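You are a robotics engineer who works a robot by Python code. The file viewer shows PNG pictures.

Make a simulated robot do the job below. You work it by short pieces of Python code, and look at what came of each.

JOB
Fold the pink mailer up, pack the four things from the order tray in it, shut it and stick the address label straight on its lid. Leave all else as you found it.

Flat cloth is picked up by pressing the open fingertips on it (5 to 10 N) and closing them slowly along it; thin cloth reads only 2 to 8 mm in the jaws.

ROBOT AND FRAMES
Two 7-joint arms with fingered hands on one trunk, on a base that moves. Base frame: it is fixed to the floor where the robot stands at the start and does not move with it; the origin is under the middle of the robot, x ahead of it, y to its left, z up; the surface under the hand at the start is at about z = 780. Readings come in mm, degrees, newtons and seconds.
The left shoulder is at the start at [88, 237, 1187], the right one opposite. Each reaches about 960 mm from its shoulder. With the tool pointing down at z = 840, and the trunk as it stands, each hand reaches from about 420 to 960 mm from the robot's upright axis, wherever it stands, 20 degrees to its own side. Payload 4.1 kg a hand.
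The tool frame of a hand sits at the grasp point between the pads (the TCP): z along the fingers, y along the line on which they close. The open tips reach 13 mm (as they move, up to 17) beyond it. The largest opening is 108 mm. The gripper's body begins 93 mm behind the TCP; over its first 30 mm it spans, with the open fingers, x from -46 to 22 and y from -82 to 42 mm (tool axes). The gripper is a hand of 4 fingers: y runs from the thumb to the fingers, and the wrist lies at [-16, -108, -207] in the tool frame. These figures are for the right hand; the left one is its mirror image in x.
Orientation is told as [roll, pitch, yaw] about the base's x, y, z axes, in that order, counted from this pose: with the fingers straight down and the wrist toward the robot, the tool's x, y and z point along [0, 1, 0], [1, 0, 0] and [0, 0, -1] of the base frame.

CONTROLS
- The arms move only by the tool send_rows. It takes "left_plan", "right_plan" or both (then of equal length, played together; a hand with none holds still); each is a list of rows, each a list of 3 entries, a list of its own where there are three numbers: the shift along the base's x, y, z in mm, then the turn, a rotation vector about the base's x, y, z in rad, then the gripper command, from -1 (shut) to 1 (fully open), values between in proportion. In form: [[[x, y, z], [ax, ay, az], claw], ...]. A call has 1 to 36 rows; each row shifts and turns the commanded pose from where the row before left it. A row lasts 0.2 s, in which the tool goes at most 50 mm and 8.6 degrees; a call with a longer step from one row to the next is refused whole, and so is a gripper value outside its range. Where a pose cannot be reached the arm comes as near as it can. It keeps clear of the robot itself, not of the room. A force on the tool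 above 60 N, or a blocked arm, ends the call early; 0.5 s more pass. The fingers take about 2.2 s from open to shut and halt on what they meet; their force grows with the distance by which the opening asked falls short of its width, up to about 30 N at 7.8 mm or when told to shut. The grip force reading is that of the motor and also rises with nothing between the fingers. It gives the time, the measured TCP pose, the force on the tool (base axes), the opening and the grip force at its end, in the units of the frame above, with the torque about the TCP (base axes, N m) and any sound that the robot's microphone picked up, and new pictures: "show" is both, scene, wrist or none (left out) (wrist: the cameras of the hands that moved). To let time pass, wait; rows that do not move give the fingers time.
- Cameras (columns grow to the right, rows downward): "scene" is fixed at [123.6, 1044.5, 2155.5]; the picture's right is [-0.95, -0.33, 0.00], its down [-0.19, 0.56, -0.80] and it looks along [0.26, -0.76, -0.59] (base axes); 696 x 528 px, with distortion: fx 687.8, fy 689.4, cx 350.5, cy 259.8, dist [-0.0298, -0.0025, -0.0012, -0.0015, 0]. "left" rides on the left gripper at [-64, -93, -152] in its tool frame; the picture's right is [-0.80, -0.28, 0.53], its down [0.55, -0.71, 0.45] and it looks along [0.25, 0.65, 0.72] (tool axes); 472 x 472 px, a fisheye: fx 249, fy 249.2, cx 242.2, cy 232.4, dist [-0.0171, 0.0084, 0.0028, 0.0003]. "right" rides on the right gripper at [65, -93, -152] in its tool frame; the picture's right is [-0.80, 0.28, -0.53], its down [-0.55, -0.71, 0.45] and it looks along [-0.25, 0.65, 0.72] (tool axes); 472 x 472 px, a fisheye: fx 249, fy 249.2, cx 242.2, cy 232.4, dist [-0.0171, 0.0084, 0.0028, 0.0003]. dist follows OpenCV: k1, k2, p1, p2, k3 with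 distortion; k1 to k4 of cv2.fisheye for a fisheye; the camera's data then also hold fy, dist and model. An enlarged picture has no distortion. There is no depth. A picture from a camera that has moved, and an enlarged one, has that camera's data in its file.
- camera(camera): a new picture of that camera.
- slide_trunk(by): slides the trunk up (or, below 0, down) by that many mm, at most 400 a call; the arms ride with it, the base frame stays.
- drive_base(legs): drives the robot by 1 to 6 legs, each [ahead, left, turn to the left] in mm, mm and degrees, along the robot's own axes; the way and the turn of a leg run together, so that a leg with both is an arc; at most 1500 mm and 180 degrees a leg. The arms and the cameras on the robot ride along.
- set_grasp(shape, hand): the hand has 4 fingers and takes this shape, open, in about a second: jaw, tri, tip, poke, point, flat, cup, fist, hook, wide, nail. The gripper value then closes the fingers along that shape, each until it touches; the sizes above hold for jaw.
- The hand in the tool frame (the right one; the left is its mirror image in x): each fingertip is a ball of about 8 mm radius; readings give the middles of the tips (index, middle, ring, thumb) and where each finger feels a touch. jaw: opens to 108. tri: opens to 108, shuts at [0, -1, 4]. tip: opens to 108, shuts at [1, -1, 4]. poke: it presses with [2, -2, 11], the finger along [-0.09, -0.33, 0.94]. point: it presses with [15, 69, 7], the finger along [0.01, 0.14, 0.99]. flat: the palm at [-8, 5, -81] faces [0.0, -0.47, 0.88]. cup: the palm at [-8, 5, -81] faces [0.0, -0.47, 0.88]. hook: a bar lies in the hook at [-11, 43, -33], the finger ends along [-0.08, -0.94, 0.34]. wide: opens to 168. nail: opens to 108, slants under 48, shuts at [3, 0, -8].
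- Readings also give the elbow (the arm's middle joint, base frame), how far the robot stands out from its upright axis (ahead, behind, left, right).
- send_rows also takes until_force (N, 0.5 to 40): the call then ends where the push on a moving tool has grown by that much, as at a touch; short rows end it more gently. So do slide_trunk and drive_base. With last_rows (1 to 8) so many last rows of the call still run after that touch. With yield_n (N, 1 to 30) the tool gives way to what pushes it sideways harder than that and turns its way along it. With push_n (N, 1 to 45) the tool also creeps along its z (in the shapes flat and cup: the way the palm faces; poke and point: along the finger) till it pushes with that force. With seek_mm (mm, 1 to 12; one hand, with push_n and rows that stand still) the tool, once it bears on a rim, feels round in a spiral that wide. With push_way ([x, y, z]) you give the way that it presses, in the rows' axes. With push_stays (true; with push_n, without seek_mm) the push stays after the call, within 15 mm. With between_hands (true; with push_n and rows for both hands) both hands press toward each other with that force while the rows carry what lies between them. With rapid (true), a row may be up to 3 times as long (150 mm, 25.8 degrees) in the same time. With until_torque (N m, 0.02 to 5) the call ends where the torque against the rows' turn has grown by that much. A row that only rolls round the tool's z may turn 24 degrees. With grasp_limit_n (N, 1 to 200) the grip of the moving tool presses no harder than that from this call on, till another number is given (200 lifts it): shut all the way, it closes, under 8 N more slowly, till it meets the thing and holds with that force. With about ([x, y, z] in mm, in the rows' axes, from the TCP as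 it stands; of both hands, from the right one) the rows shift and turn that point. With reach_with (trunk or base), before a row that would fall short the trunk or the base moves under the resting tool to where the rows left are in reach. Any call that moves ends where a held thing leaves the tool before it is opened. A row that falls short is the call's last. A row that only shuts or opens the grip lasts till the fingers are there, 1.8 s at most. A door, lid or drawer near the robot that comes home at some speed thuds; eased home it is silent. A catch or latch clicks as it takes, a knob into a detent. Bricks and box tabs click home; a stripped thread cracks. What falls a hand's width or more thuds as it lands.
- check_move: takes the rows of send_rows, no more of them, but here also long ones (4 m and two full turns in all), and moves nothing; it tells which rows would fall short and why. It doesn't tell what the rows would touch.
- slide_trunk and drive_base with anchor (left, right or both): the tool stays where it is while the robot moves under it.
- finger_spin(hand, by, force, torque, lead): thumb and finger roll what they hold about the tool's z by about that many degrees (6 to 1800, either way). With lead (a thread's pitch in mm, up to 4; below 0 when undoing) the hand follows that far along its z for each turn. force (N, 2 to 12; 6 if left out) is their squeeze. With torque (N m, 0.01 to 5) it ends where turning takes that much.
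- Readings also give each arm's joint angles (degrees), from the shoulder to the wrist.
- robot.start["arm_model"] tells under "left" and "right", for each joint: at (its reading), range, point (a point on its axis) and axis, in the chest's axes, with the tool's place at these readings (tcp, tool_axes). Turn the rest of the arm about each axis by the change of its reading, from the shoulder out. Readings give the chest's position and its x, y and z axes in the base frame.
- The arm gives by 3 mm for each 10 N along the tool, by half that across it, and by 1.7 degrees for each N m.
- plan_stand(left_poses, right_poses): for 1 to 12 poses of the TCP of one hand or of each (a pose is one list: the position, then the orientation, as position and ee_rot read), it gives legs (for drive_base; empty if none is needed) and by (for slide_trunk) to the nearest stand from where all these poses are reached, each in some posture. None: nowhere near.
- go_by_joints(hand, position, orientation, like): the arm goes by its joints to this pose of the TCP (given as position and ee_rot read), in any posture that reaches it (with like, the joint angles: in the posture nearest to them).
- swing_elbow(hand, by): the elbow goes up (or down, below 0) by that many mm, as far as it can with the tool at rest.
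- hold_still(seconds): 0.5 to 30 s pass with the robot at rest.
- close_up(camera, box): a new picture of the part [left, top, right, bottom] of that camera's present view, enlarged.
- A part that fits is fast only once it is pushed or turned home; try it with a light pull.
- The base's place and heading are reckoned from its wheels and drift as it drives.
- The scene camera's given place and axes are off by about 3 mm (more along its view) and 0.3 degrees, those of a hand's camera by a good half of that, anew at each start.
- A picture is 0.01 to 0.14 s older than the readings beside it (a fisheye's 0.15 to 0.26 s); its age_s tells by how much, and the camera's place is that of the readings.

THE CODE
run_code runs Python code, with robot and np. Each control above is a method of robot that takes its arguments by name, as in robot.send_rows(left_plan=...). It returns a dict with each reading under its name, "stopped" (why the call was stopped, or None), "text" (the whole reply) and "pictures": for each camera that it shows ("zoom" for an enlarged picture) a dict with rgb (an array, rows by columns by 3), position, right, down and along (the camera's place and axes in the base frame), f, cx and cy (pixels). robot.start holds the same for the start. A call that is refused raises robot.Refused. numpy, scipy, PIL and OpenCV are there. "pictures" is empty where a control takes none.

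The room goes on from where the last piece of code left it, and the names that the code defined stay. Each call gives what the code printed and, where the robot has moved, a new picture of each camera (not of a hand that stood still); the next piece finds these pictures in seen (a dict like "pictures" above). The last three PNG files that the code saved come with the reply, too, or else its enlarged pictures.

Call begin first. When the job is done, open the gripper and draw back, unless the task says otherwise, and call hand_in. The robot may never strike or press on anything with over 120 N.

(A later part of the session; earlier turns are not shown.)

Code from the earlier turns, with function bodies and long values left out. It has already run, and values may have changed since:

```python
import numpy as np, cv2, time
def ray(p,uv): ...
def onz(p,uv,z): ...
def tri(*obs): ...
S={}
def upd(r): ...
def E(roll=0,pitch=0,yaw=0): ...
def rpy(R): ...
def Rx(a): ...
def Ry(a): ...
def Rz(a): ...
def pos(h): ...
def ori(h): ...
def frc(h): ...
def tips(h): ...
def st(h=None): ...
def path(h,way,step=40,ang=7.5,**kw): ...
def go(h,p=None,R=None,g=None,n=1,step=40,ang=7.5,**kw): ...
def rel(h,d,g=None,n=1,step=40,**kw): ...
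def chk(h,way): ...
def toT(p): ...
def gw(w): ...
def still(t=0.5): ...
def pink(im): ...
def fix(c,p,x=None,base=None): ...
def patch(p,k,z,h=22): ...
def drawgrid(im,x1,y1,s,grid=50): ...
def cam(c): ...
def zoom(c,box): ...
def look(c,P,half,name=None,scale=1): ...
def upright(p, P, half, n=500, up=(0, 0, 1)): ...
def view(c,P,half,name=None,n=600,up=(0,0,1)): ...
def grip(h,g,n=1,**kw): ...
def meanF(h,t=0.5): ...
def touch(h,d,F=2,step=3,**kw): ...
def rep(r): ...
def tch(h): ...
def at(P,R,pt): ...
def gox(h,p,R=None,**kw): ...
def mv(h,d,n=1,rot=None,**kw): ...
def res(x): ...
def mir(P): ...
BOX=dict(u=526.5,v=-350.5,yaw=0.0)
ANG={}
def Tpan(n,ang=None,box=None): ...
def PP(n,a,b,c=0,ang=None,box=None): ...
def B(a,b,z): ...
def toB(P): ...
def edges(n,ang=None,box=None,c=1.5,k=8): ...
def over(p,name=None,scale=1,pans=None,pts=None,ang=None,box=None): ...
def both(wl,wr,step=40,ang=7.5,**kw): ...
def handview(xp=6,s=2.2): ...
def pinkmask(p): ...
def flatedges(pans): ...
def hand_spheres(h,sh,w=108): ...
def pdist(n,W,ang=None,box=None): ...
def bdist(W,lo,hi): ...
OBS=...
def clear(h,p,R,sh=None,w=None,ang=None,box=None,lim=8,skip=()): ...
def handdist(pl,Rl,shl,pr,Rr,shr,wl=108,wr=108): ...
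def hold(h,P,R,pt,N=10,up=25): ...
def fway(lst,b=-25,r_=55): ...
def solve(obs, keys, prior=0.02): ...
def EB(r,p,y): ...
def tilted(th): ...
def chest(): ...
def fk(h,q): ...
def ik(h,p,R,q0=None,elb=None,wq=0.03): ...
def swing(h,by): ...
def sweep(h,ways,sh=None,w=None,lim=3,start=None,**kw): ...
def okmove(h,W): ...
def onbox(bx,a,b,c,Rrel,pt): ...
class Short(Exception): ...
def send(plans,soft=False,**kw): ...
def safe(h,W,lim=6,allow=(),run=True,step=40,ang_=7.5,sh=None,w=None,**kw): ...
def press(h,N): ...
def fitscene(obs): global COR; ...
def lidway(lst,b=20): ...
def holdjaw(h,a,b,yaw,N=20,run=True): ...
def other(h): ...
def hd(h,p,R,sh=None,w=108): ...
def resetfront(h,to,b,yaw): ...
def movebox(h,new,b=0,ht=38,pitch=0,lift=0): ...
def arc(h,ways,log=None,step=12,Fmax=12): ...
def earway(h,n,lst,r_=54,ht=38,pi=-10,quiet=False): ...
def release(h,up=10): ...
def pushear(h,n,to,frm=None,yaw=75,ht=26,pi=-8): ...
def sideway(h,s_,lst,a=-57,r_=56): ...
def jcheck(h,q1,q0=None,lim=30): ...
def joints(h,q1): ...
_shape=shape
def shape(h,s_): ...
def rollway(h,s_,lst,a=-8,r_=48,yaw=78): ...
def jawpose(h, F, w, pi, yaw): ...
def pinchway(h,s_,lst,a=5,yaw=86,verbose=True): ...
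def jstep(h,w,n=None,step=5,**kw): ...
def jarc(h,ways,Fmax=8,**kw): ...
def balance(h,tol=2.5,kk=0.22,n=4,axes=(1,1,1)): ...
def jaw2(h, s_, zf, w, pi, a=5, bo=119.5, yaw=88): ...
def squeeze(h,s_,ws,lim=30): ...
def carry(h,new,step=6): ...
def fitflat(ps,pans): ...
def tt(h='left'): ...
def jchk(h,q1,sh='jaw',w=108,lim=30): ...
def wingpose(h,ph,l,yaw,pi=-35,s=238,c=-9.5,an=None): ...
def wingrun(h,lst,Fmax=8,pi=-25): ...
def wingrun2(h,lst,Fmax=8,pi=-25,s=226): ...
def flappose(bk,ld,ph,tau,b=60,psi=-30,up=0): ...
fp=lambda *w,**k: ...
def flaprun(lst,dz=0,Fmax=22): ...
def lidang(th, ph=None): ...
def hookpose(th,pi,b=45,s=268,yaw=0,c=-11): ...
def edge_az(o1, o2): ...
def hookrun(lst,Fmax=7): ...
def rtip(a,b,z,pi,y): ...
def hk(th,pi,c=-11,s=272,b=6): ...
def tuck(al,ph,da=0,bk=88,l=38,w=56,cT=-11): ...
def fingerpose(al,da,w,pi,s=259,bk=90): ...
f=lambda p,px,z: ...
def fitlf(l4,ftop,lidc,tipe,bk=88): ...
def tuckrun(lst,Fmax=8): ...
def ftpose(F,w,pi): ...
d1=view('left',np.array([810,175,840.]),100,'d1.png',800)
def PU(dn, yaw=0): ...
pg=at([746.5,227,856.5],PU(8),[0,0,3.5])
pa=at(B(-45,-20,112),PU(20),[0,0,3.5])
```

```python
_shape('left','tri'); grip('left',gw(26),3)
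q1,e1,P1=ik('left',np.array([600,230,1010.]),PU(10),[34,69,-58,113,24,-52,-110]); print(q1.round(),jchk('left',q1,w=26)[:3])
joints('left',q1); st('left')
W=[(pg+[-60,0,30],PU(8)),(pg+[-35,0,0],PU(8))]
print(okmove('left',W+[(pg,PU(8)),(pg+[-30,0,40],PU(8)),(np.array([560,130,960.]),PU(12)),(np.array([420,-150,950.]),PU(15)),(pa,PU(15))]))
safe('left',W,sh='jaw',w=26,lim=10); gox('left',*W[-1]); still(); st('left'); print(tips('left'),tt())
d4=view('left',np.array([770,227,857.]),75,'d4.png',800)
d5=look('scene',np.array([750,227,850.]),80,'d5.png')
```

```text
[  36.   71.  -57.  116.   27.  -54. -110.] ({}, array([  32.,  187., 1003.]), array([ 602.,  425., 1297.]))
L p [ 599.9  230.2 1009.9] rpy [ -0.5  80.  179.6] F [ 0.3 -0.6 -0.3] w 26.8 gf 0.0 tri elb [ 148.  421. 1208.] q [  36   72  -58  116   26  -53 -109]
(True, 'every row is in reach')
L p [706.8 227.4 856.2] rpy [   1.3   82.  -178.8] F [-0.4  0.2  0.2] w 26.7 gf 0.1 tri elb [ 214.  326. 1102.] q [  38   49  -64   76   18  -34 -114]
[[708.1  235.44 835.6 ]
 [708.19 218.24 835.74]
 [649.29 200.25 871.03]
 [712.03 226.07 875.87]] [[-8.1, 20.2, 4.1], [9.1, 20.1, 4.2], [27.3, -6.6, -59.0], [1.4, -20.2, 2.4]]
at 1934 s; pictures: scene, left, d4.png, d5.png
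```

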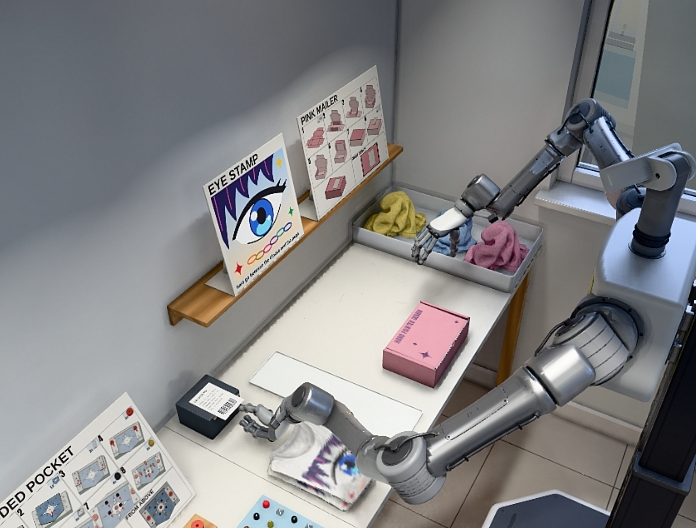

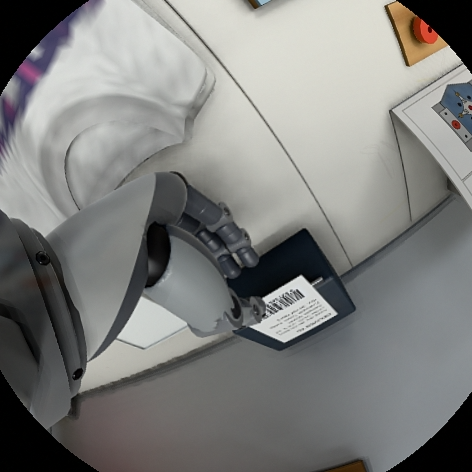

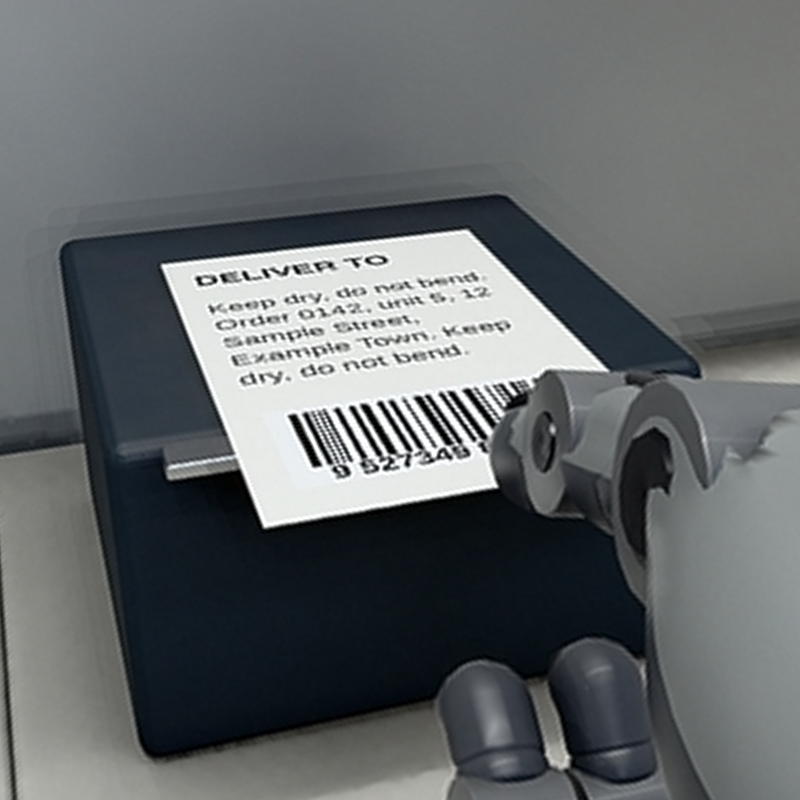

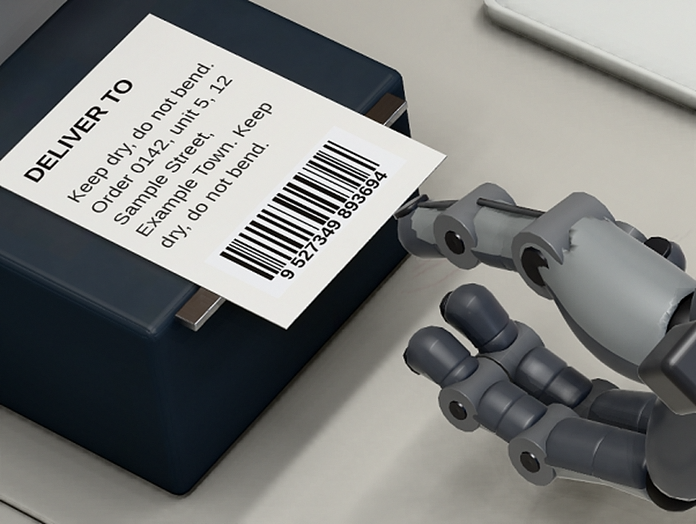

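```python
for px in [(162,265),(469,229),(264,528)]: print(onz(d4,px,856.7).round(1))
print(tri((d4,(264,528)),(d1,(230,457)))[1] if False else '', tri((d4,(469,229)),(d1,(390,283))))
gox('left',pg+[-10,0,0],PU(8),step=8); r=touch('left',pg-pos('left'),1.5,2); print(r['stopped'],tips('left'),tch('left'))
grip('left',gw(10),2); print(tips('left'),tch('left'))
d4=view('left',np.array([765,227,857.]),55,'d4.png',700)
d5=look('scene',np.array([750,227,850.]),50,'d5.png')
```

```text
[849.9 260.5 856.7]
[850.9 184.2 856.7]
[736.  260.  856.7]
 (array([842.06, 187.44, 859.64]), array([0.61, 0.61]))
None [[744.72 232.71 835.84]
 [744.77 215.51 835.91]
 [685.59 197.49 870.73]
 [748.34 223.17 876.1 ]] None
[[745.74 233.09 843.36]
 [745.24 216.3  843.59]
 [685.48 197.66 870.79]
 [747.7  224.74 869.51]] None
at 1939 s; pictures: scene, left, d4.png, d5.png
```

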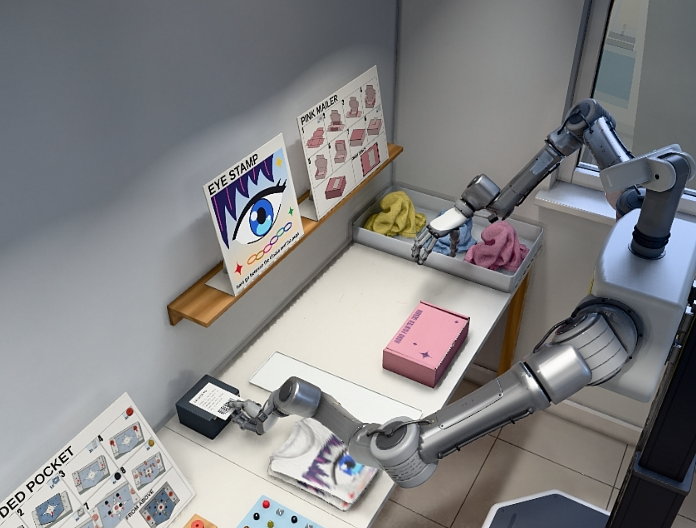

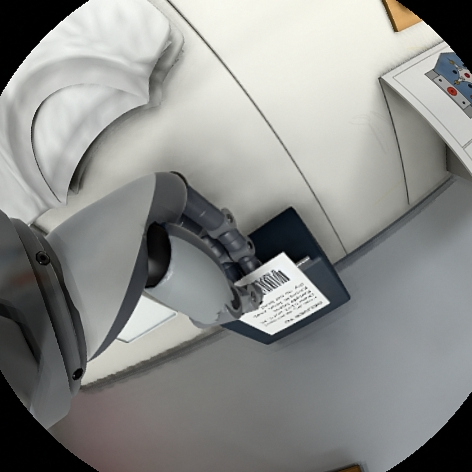

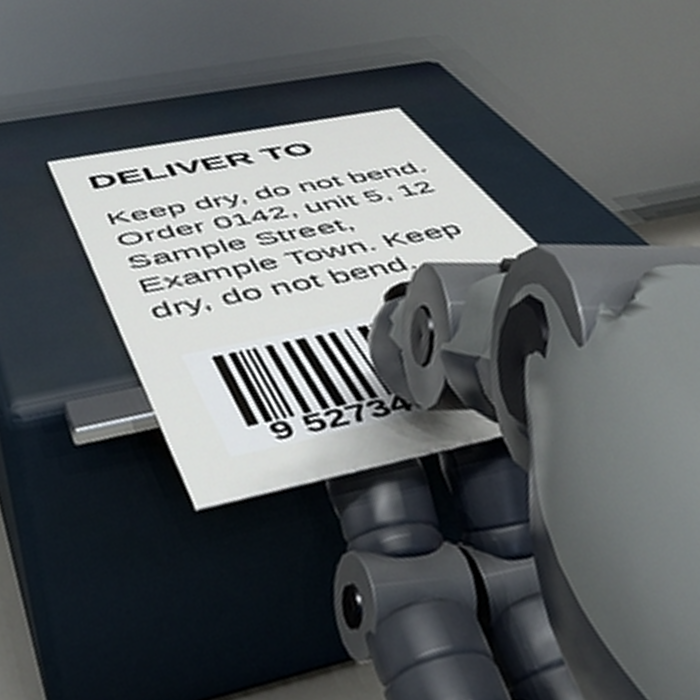

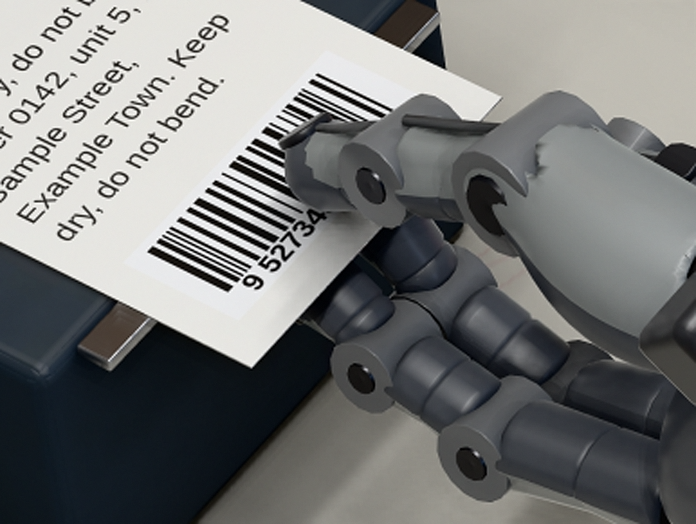

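```python
mv('left',[1.5,-1,0],2)
r=grip('left',-1,3,grasp_limit_n=10); print(r['stopped'],meanF('left',1)); st('left'); print(tips('left'),tch('left'))
d4=view('left',np.array([775,224,857.]),65,'d4.png',700)
d5=look('scene',np.array([770,224,850.]),65,'d5.png')
```

```text
None [-0.25  0.33 -0.3 ]
L p [743.5 225.6 858.7] rpy [ -0.8  82.4 179. ] F [-0.  -0.3  0.4] w 0.0 gf 10.1 tri elb [ 241.  305. 1105.] q [  42   45  -65   68   23  -32 -118]
[[747.22 235.66 853.69]
 [746.54 216.46 853.63]
 [673.76 198.69 872.68]
 [747.28 226.83 866.47]] {'I': [747.1, 234.5, 859.9], 'M': [746.5, 216.3, 858.9], 'T': [748.3, 226.8, 860.2]}
at 1942 s; pictures: scene, left, d4.png, d5.png
```

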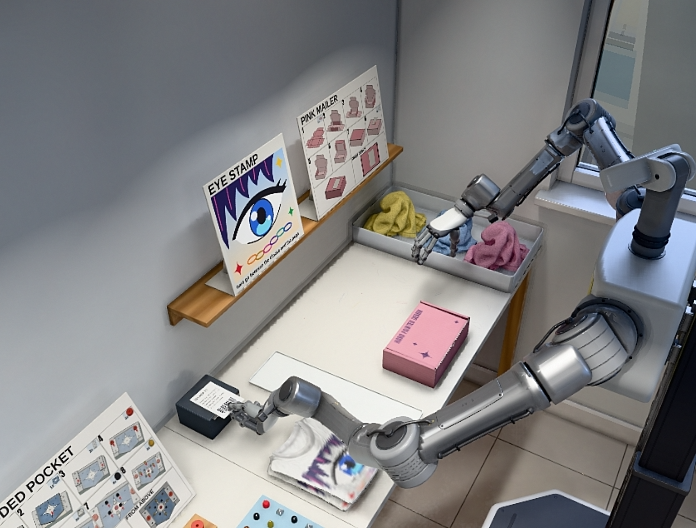

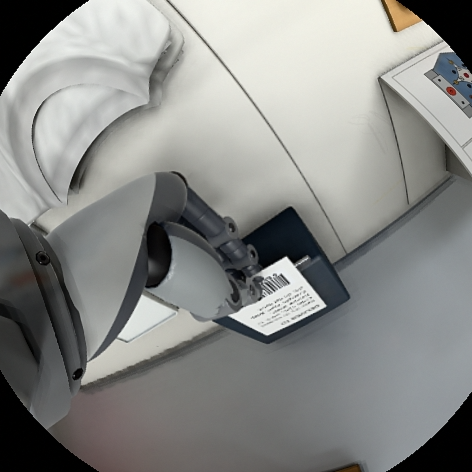

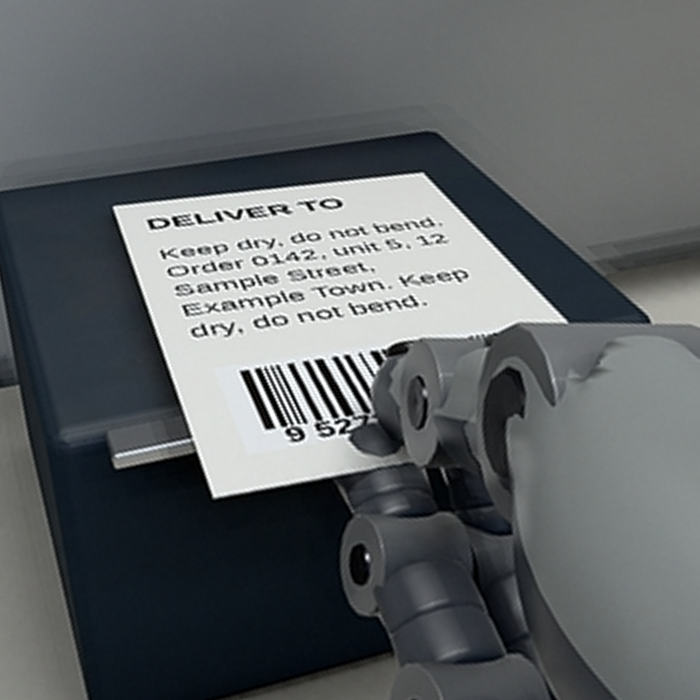

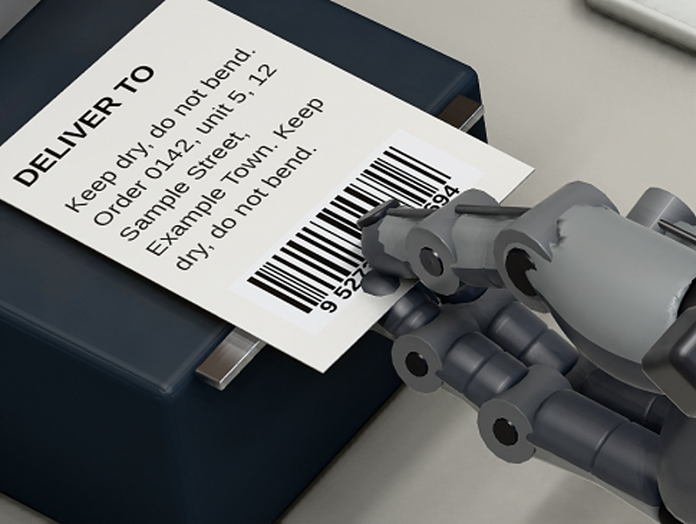

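```python
r=touch('left',[-6,0,14],3,2,soft=True); print(r['stopped'],meanF('left',1),tch('left'))
d4=view('left',pos('left')+[35,0,0],70,'d4.png',700)
d5=look('scene',pos('left')+[35,0,0],80,'d5.png')
```

```text
None [-0.04 -0.21 -0.04] {'I': [741.0, 233.2, 872.5], 'M': [743.3, 214.1, 872.3], 'T': [742.3, 225.0, 872.6]}
at 1945 s; pictures: scene, left, d4.png, d5.png
```

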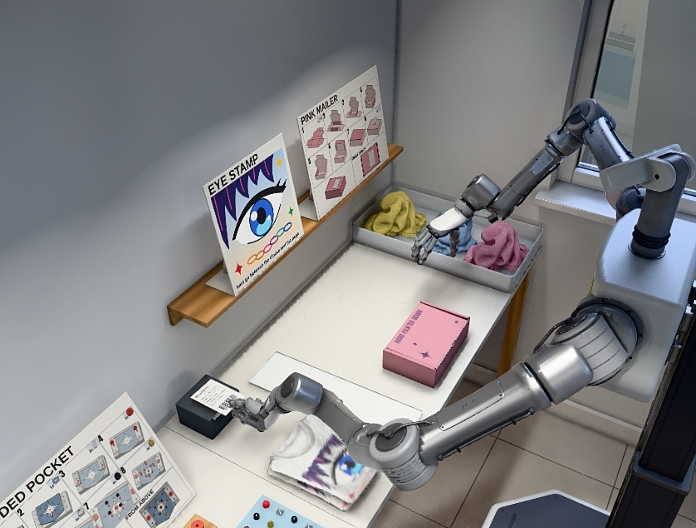

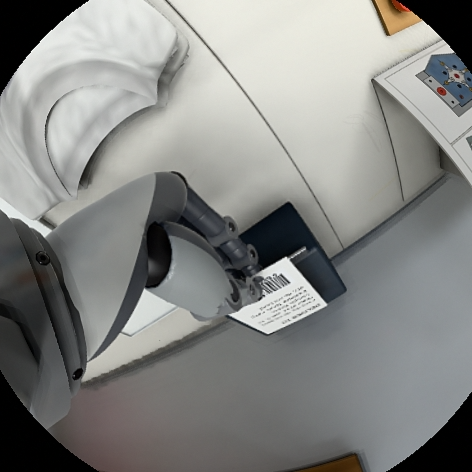

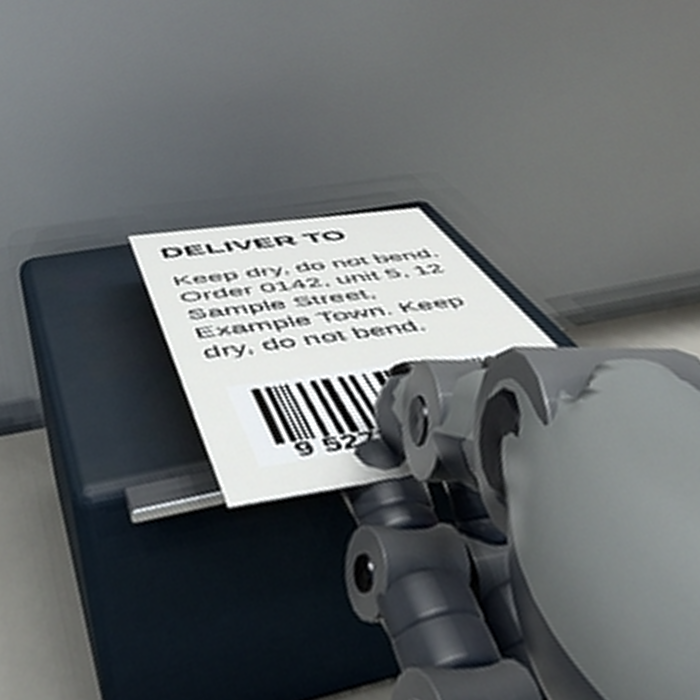

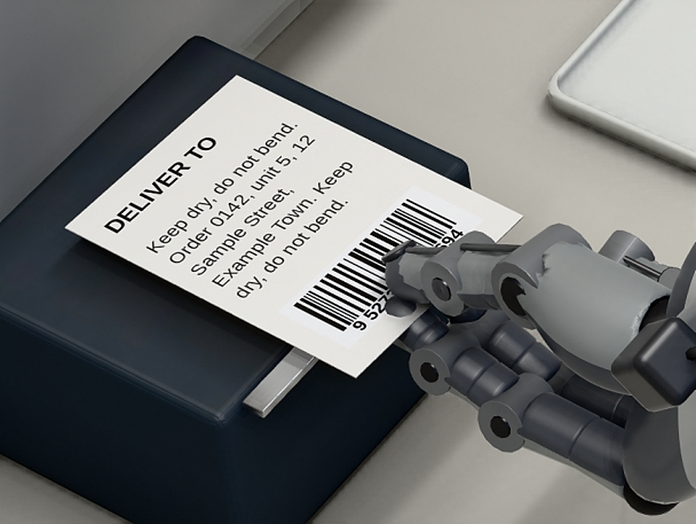

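```python
W=[(np.array([690,224,905.]),PU(8)),(np.array([560,130,940.]),PU(12)),(np.array([430,-80,950.]),PU(18))]
safe('left',W,sh='jaw',w=0,lim=10,step=20,ang_=3); still(); print(tch('left')); st('left')
b1=view('right',B(0,0,72),140,'b1.png',900,up=(1,0,0))
b2=look('scene',B(0,0,60),125,'b2.png')
b3=view('left',pos('left')+[48,0,-8],75,'b3.png',800)
```

```text
{'I': [433.4, -71.5, 950.2], 'M': [433.5, -91.0, 948.7], 'T': [433.3, -77.8, 951.2]}
L p [429.3 -80.4 950.1] rpy [ -0.3  71.9 179.6] F [ 0.  -0.2  0.3] w 0.0 gf 10.2 tri elb [ 227.  231. 1034.] q [  37   31  -75  131    8 -104  -92]
at 1951 s; pictures: scene, left, b1.png, b2.png, b3.png
```

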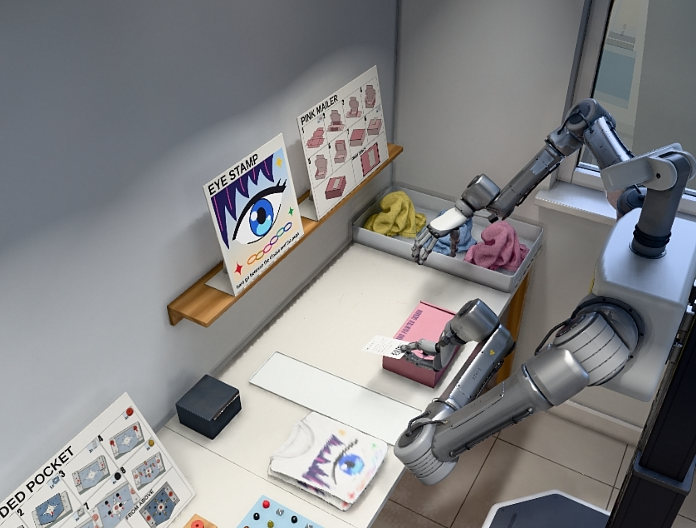

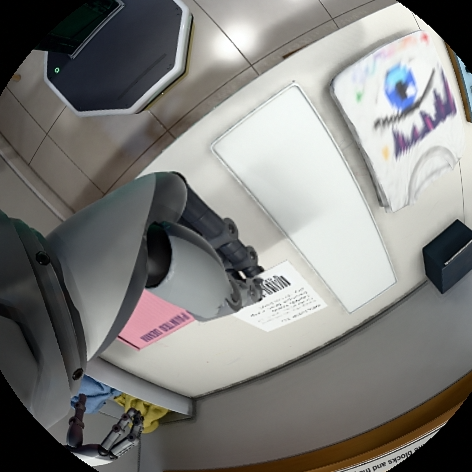

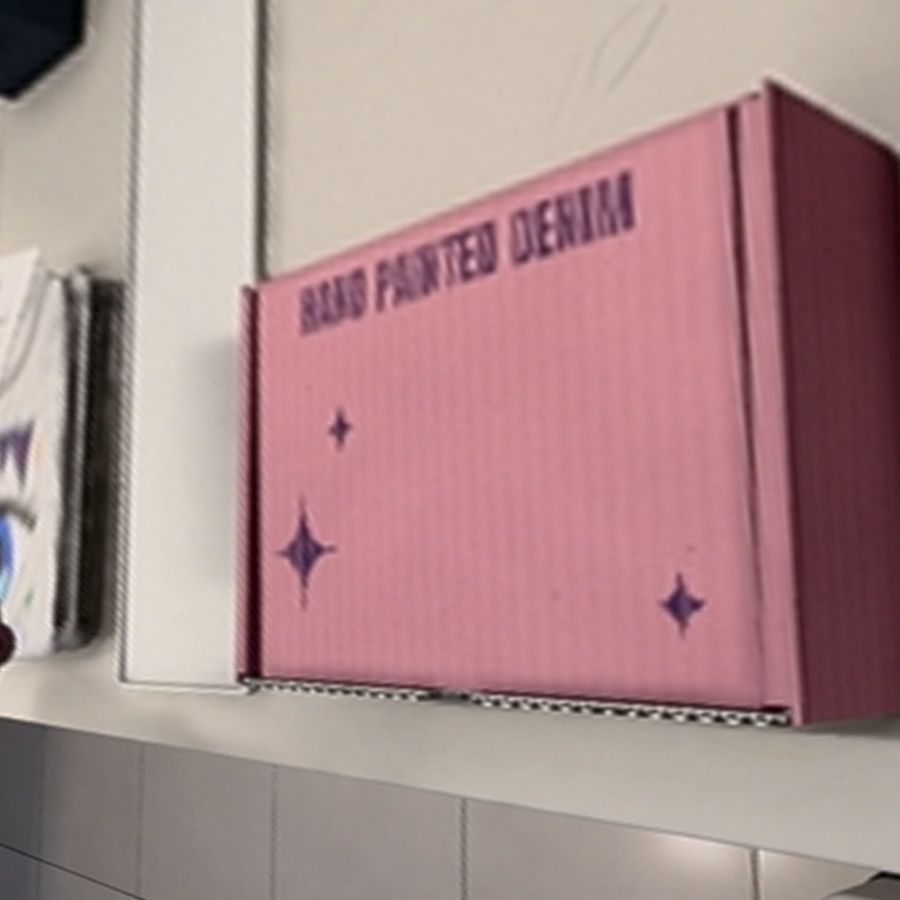

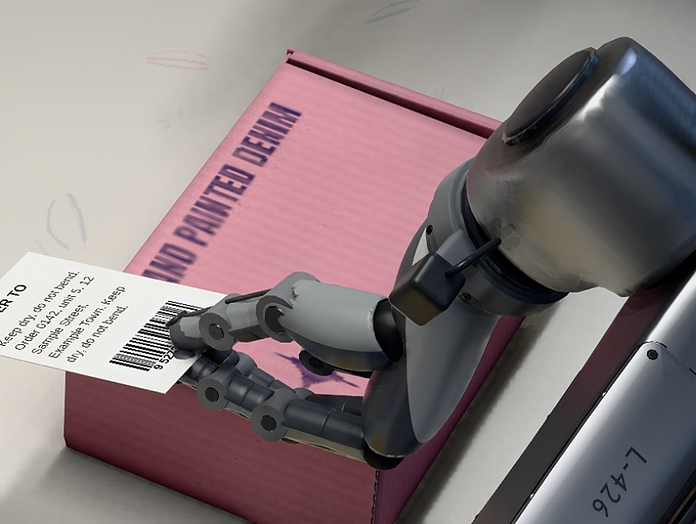

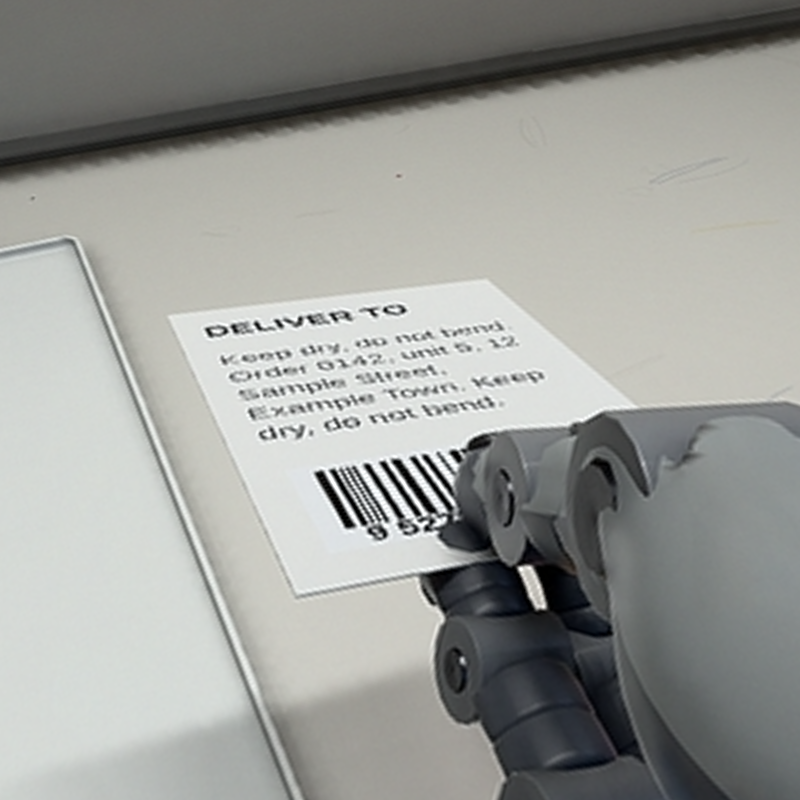

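```python
st()
C=np.array([onz(b1,px,852) for px in [(766,80),(801,726),(237,678),(243,286)]]); print(C.round(1))
print('centre',C.mean(0).round(1),'len',np.linalg.norm(C[0]-C[1]).round(1),np.linalg.norm(C[3]-C[2]).round(1),np.linalg.norm(C[1]-C[2]).round(1),np.linalg.norm(C[0]-C[3]).round(1))
for i,j in ((1,0),(2,3)): d=C[j]-C[i]; print('yaw',np.degrees(np.arctan2(d[1],d[0])).round(2))
for i,j in ((1,2),(0,3)): d=C[j]-C[i]; print('yaw',np.degrees(np.arctan2(-d[0],d[1])).round(2))
print('print',[onz(b1,px,852).round(1) for px in [(302,335),(635,229),(633,172),(341,429),(305,551),(683,606)]],BOX)
b4=view('right',pos('left')+[48,0,-8],85,'b4.png',800)
```

```text
L p [429.3 -80.4 950.1] rpy [ -0.3  71.9 179.6] F [ 0.  -0.2  0.3] w 0.0 gf 10.2 tri elb [ 227.  231. 1034.] q [  37   31  -75  131    8 -104  -92]
R p [ 523.8 -470.3  954.8] rpy [  0.1 -10.   54.9] F [ 0.2  0.1 -0.3] w 104.7 gf 0.0 jaw elb [ 217. -708. 1361.] q [  81   78 -123  104   29   13   49]
[[ 529.4 -386.8  852. ]
 [ 373.6 -389.5  852. ]
 [ 372.9 -152.6  852. ]
 [ 525.8 -150.2  852. ]]
centre [ 450.4 -269.8  852. ] len 155.8 152.9 236.9 236.7
yaw 0.99
yaw 0.91
yaw 0.19
yaw 0.87
print [array([ 498.8, -191.1,  852. ]), array([ 501.5, -345.4,  852. ]), array([ 517.6, -345.1,  852. ]), array([ 461.2, -215.5,  852. ]), array([ 419.4, -195.3,  852. ]), array([ 400.6, -357.9,  852. ])] {'u': 448.3771815739258, 'v': -271.57329091025355, 'yaw': 0.34656957112070447}
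at 1951 s; pictures: b4.png
```

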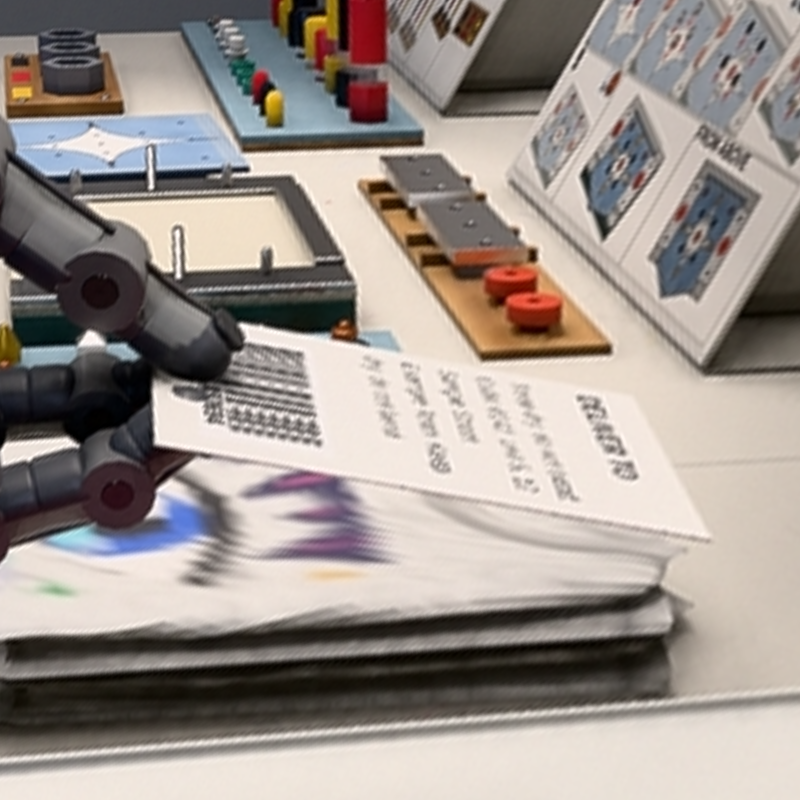

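```python
import inspect
print(BOX, ANG)
st('left'); st('right')
```

```text
{'u': 448.3771815739258, 'v': -271.57329091025355, 'yaw': 0.34656957112070447} {'front': 89.5, 'back': 89, 'lid': 91, 'flap': 90, 'feR': 90, 'beR': 90, 'feL': 90, 'beL': 90, 'sideR': 90, 'brR': 90, 'inR': 90, 'sideL': 90, 'brL': 90, 'inL': 90, 'wR': 90, 'wL': 90}
L p [429.3 -80.4 950.1] rpy [ -0.3  71.9 179.6] F [ 0.  -0.2  0.3] w 0.0 gf 10.2 tri elb [ 227.  231. 1034.] q [  37   31  -75  131    8 -104  -92]
R p [ 523.8 -470.3  954.8] rpy [  0.1 -10.   54.9] F [ 0.2  0.1 -0.3] w 104.7 gf 0.0 jaw elb [ 217. -708. 1361.] q [  81   78 -123  104   29   13   49]
at 1951 s; pictures: none, as the robot has not moved
```

```python
BOX.update(u=450.4,v=-269.8,yaw=0.8)
Pl=pos('left')+ori('left')@np.array([0,0,50])
c1=look('left',Pl,75,'a.png',1.3)
c2=look('right',Pl,85,'b.png',1.3)
c3=look('scene',Pl,110,'c.png',1.3)
print(c1['rgb'].shape,c2['rgb'].shape,c3['rgb'].shape)
print(tips('left'),tch('left'))
```

```text
(472, 472, 3) (472, 472, 3) (524, 696, 3)
[[ 431.82  -70.84  946.24]
 [ 431.35  -89.54  944.56]
 [ 363.3  -107.45  976.55]
 [ 434.4   -79.16  957.06]] {'I': [433.4, -71.5, 950.2], 'M': [433.5, -91.0, 948.7], 'T': [433.3, -77.8, 951.2]}
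at 1951 s; pictures: a.png, b.png, c.png
```

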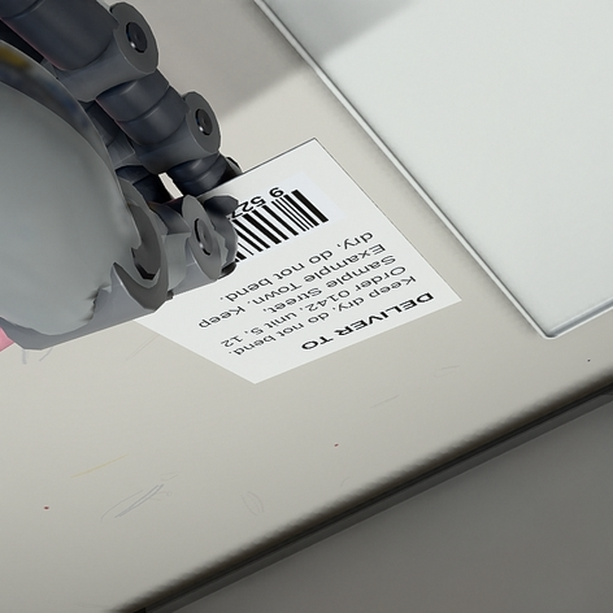

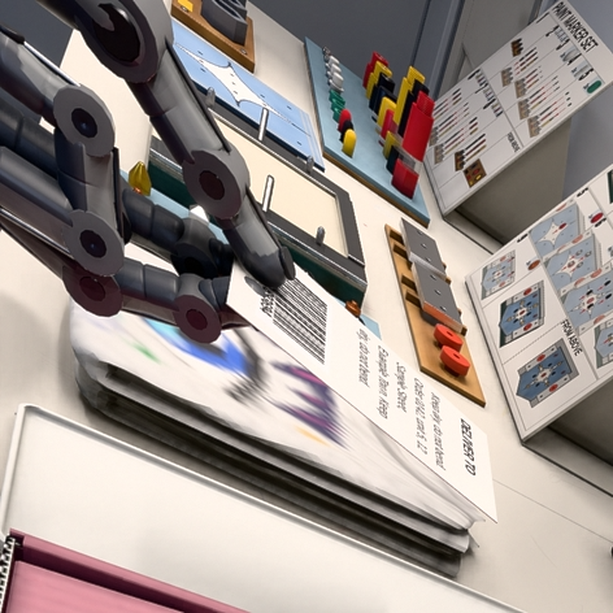

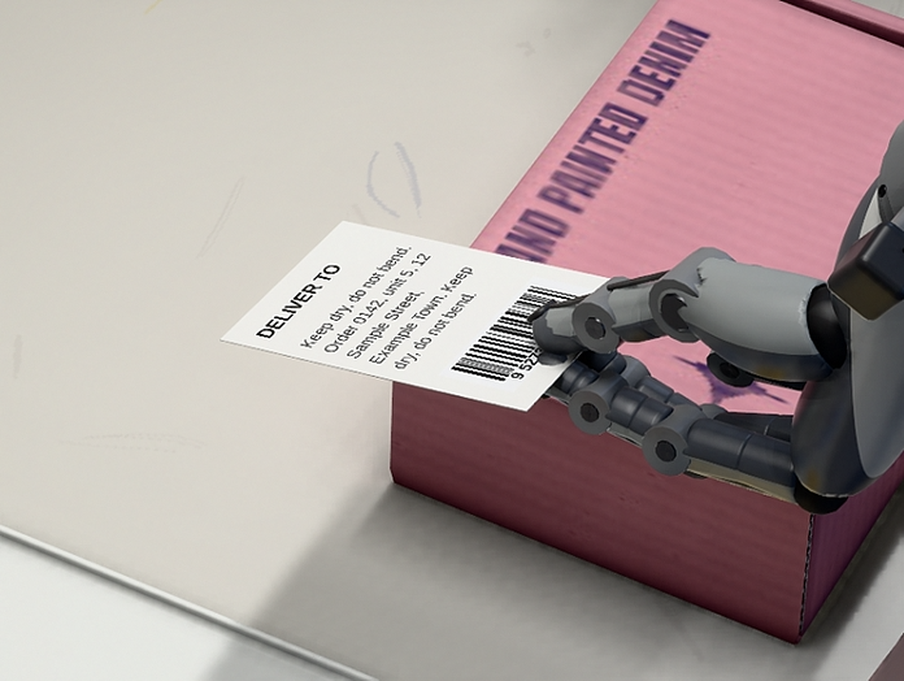

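```python
from scipy.optimize import least_squares
s_=1.3
def px(u,v,s=1.3): return ((u+.5)/s-.5,(v+.5)/s-.5)
obs=[(c1,'FL',px(461,301)),(c1,'FR',px(253,383)),(c1,'NL',px(316,139)),
     (c2,'FR',px(497,521)),(c2,'FL',px(486,433)),(c2,'NR',px(226,306))]
obs3=[(c3,'FL',px(221,341)),(c3,'FR',px(343,222)),(c3,'NL',px(527,410))]
print(tri((c1,obs[0][2]),(c2,obs[4][2])),tri((c1,obs[1][2]),(c2,obs[3][2])))
LC={'FL':np.array([57.5,38,0]),'FR':np.array([57.5,-38,0]),'NL':np.array([-57.5,38,0]),'NR':np.array([-57.5,-38,0])}
def fitlab(obs,x0,pinch=None):
    def res(x):
        R=Rz(x[5])@Ry(x[4])@Rx(x[3]); r=[]
        for p,k,uv in obs:
            P=x[:3]+R@LC[k]; o,d=ray(p,uv); r+=list(np.cross(P-o,d))
        if pinch is not None: r.append((pinch-x[:3])@R[:,2]*1.0)
        return r
    s=least_squares(res,x0); return s.x,np.round(s.fun,1)
pin=pos('left')+ori('left')@np.array([0,0,3.5])
for o in (obs,obs[:3],obs[3:],obs3):
    x,r=fitlab(o,[475,-84,940,0,10,0],pin); print(np.round(x,1),r)
```

```text
(array([536.77, -48.41, 930.29]), array([0.12, 0.12])) (array([ 532.89, -124.05,  923.96]), array([0.26, 0.26]))
[479.7 -84.4 939.2   5.3  12.7  -1.7] [-0.1  0.2 -0.2 -0.3  0.2 -0.6  0.  -1.1  0.2  0.8  0.   0.7  0.1  0.3  0.9 -0.3 -0.4 -1.3 -1. ]
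[481.8 -85.  937.7   5.1  12.9  -2.2] [ 0.3  0.   0.4 -0.3  0.  -0.4 -0.1 -0.2 -0.1 -0.2]
[480.5 -80.3 938.    5.3  12.8  -0.9] [ 0.3  0.1  0.4 -0.2 -0.  -0.2 -0.3 -0.1 -0.2  0.2]
[490.7 -89.9 933.9   5.4  13.9  -1.7] [-0.1  0.1 -0.1  0.  -0.   0.1  0.  -0.   0.   0. ]
at 1951 s; pictures: none, as the robot has not moved
```

```python
x,_=fitlab(obs,[475,-84,940,0,10,0],pin)
RLw=Rz(x[5])@Ry(x[4])@Rx(x[3])
RLt=ori('left').T@RLw; pLt=ori('left').T@(x[:3]-pos('left'))
print(np.round(RLt,3),np.round(pLt,1))
def labpose(t,dz=0,a=57.5,b=-20.4,dy=0,roll=0):
    Rl=Rz(BOX['yaw']+dy)@Ry(t)@Rx(roll); far=B(a,b,72+dz); c=far-Rl@np.array([57.5,0,0])
    R=Rl@RLt.T; return c-R@pLt,R
for t in (12,15,18,20,22,25):
    p,R=labpose(t)
    print(t,np.round(p,1),clear('left',p,R,'jaw',0,lim=14),clear('left',p,R,'jaw',10,lim=14))
    print('   ',okmove('left',[(p+[0,0,60],R,None,1),(p,R,None,1),(p+[-30,0,0],R,None,1)]))
    try: print('   ',np.round(ik('left',p,R,np.array(S['left_joints']))[0]) )
    except Exception as e: print('ik',e)
print([k for k in S if k.startswith('left')])
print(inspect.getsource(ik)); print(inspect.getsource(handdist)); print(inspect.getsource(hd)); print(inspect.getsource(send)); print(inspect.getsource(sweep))
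```

```text
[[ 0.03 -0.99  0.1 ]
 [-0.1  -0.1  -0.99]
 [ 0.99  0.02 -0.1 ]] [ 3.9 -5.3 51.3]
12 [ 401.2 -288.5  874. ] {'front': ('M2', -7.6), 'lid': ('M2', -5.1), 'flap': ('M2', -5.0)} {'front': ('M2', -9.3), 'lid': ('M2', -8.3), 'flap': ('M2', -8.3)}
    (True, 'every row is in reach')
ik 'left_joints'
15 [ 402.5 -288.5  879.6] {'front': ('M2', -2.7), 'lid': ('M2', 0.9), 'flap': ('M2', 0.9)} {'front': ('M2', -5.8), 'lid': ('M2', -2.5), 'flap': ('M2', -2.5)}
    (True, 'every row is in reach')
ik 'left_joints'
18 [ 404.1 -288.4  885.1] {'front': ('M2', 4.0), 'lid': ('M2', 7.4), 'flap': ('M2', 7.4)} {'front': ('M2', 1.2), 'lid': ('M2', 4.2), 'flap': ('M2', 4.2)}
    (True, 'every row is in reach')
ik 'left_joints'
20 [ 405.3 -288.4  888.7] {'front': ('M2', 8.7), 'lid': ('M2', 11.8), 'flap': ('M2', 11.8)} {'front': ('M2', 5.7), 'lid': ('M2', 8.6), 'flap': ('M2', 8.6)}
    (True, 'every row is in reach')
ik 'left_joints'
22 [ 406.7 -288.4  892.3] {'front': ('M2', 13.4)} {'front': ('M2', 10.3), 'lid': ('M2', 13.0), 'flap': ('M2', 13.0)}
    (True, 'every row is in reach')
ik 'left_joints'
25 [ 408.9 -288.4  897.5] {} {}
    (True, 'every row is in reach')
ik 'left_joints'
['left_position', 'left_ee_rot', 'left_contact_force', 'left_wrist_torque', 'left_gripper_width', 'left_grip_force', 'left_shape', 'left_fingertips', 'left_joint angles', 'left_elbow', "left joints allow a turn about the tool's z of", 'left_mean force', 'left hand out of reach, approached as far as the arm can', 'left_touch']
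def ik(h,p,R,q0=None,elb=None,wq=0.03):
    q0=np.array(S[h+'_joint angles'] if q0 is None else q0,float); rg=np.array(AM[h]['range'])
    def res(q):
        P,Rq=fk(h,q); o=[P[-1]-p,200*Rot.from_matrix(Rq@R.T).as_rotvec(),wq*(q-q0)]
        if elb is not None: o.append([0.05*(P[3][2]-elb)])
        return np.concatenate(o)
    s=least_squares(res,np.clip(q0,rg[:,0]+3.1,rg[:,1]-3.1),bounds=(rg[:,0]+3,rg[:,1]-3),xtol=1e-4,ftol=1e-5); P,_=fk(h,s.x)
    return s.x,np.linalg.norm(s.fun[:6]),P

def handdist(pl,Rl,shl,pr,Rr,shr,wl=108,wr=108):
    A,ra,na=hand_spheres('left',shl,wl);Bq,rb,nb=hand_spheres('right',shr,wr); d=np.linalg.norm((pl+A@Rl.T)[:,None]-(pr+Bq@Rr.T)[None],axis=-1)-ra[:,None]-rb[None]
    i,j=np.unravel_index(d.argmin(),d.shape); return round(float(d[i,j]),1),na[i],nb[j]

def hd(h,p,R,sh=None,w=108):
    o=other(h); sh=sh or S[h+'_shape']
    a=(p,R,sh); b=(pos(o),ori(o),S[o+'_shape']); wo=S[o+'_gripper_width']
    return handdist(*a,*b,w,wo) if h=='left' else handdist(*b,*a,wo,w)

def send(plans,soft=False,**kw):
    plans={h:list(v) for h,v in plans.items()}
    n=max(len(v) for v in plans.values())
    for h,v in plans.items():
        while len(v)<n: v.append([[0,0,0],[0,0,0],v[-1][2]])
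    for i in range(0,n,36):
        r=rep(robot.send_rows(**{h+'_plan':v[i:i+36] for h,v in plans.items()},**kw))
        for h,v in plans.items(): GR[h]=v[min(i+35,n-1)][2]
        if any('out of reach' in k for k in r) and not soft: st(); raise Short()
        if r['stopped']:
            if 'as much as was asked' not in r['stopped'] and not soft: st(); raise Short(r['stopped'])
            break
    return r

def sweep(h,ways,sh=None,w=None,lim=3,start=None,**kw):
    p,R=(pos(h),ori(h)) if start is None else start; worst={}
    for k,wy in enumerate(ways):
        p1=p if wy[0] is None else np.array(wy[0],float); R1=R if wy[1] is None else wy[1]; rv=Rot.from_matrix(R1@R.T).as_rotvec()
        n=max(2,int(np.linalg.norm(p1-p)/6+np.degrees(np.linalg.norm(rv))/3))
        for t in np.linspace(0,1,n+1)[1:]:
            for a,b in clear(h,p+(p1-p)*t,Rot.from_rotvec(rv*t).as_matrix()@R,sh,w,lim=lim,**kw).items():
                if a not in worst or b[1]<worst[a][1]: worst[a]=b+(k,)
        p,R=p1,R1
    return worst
at 1951 s; pictures: scene
```

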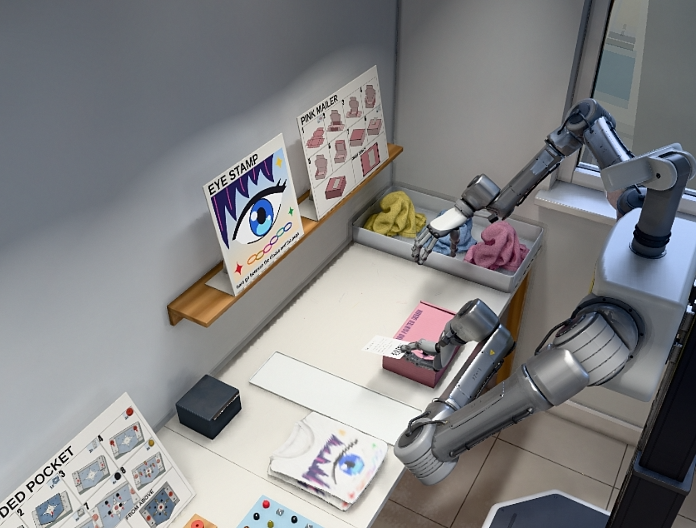

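```python
p,R=labpose(20)
q,e,P=ik('left',p,R); print(np.round(q),round(e,1)); print(np.round(P))
print(hd('left',p,R,'jaw',0))
W=[(p+[0,0,62],R,None,1),(p+[0,0,25],R,None,1)]
safe('left',W,6,sh='jaw',w=0,step=20,ang_=3)
gox('left',p+[0,0,25],R); still(); st('left'); print(tch('left'))
Pl=B(0,-20,90)
c1=look('left',Pl,130,'a.png',1.6)
c2=look('right',Pl,130,'b.png',1.6)
c3=look('scene',Pl,130,'c.png',1.3)
```

```text
[  40.    1.  -78.  101.   11. -102.  -83.] 0.0
[[ -18.    9. 1296.]
 [  -5.   81. 1301.]
 [  66.   75. 1211.]
 [ 232.   30. 1003.]
 [ 237.  -80. 1000.]
 [ 266. -299. 1077.]
 [ 292. -302. 1028.]
 [ 405. -288.  889.]]
(181.3, 'Rtip', 'Itip')
L p [ 406.  -288.4  914.9] rpy [   9.7   64.1 -166.9] F [ 0.  -0.6  0.5] w 0.0 gf 9.9 tri elb [ 312.   38. 1087.] q [  58    6  -88  108   28 -100  -65]
{'I': [409.3, -280.3, 914.4], 'M': [410.8, -297.9, 913.5], 'T': [409.4, -286.2, 915.4]}
at 1957 s; pictures: scene, left, a.png, b.png, c.png
```

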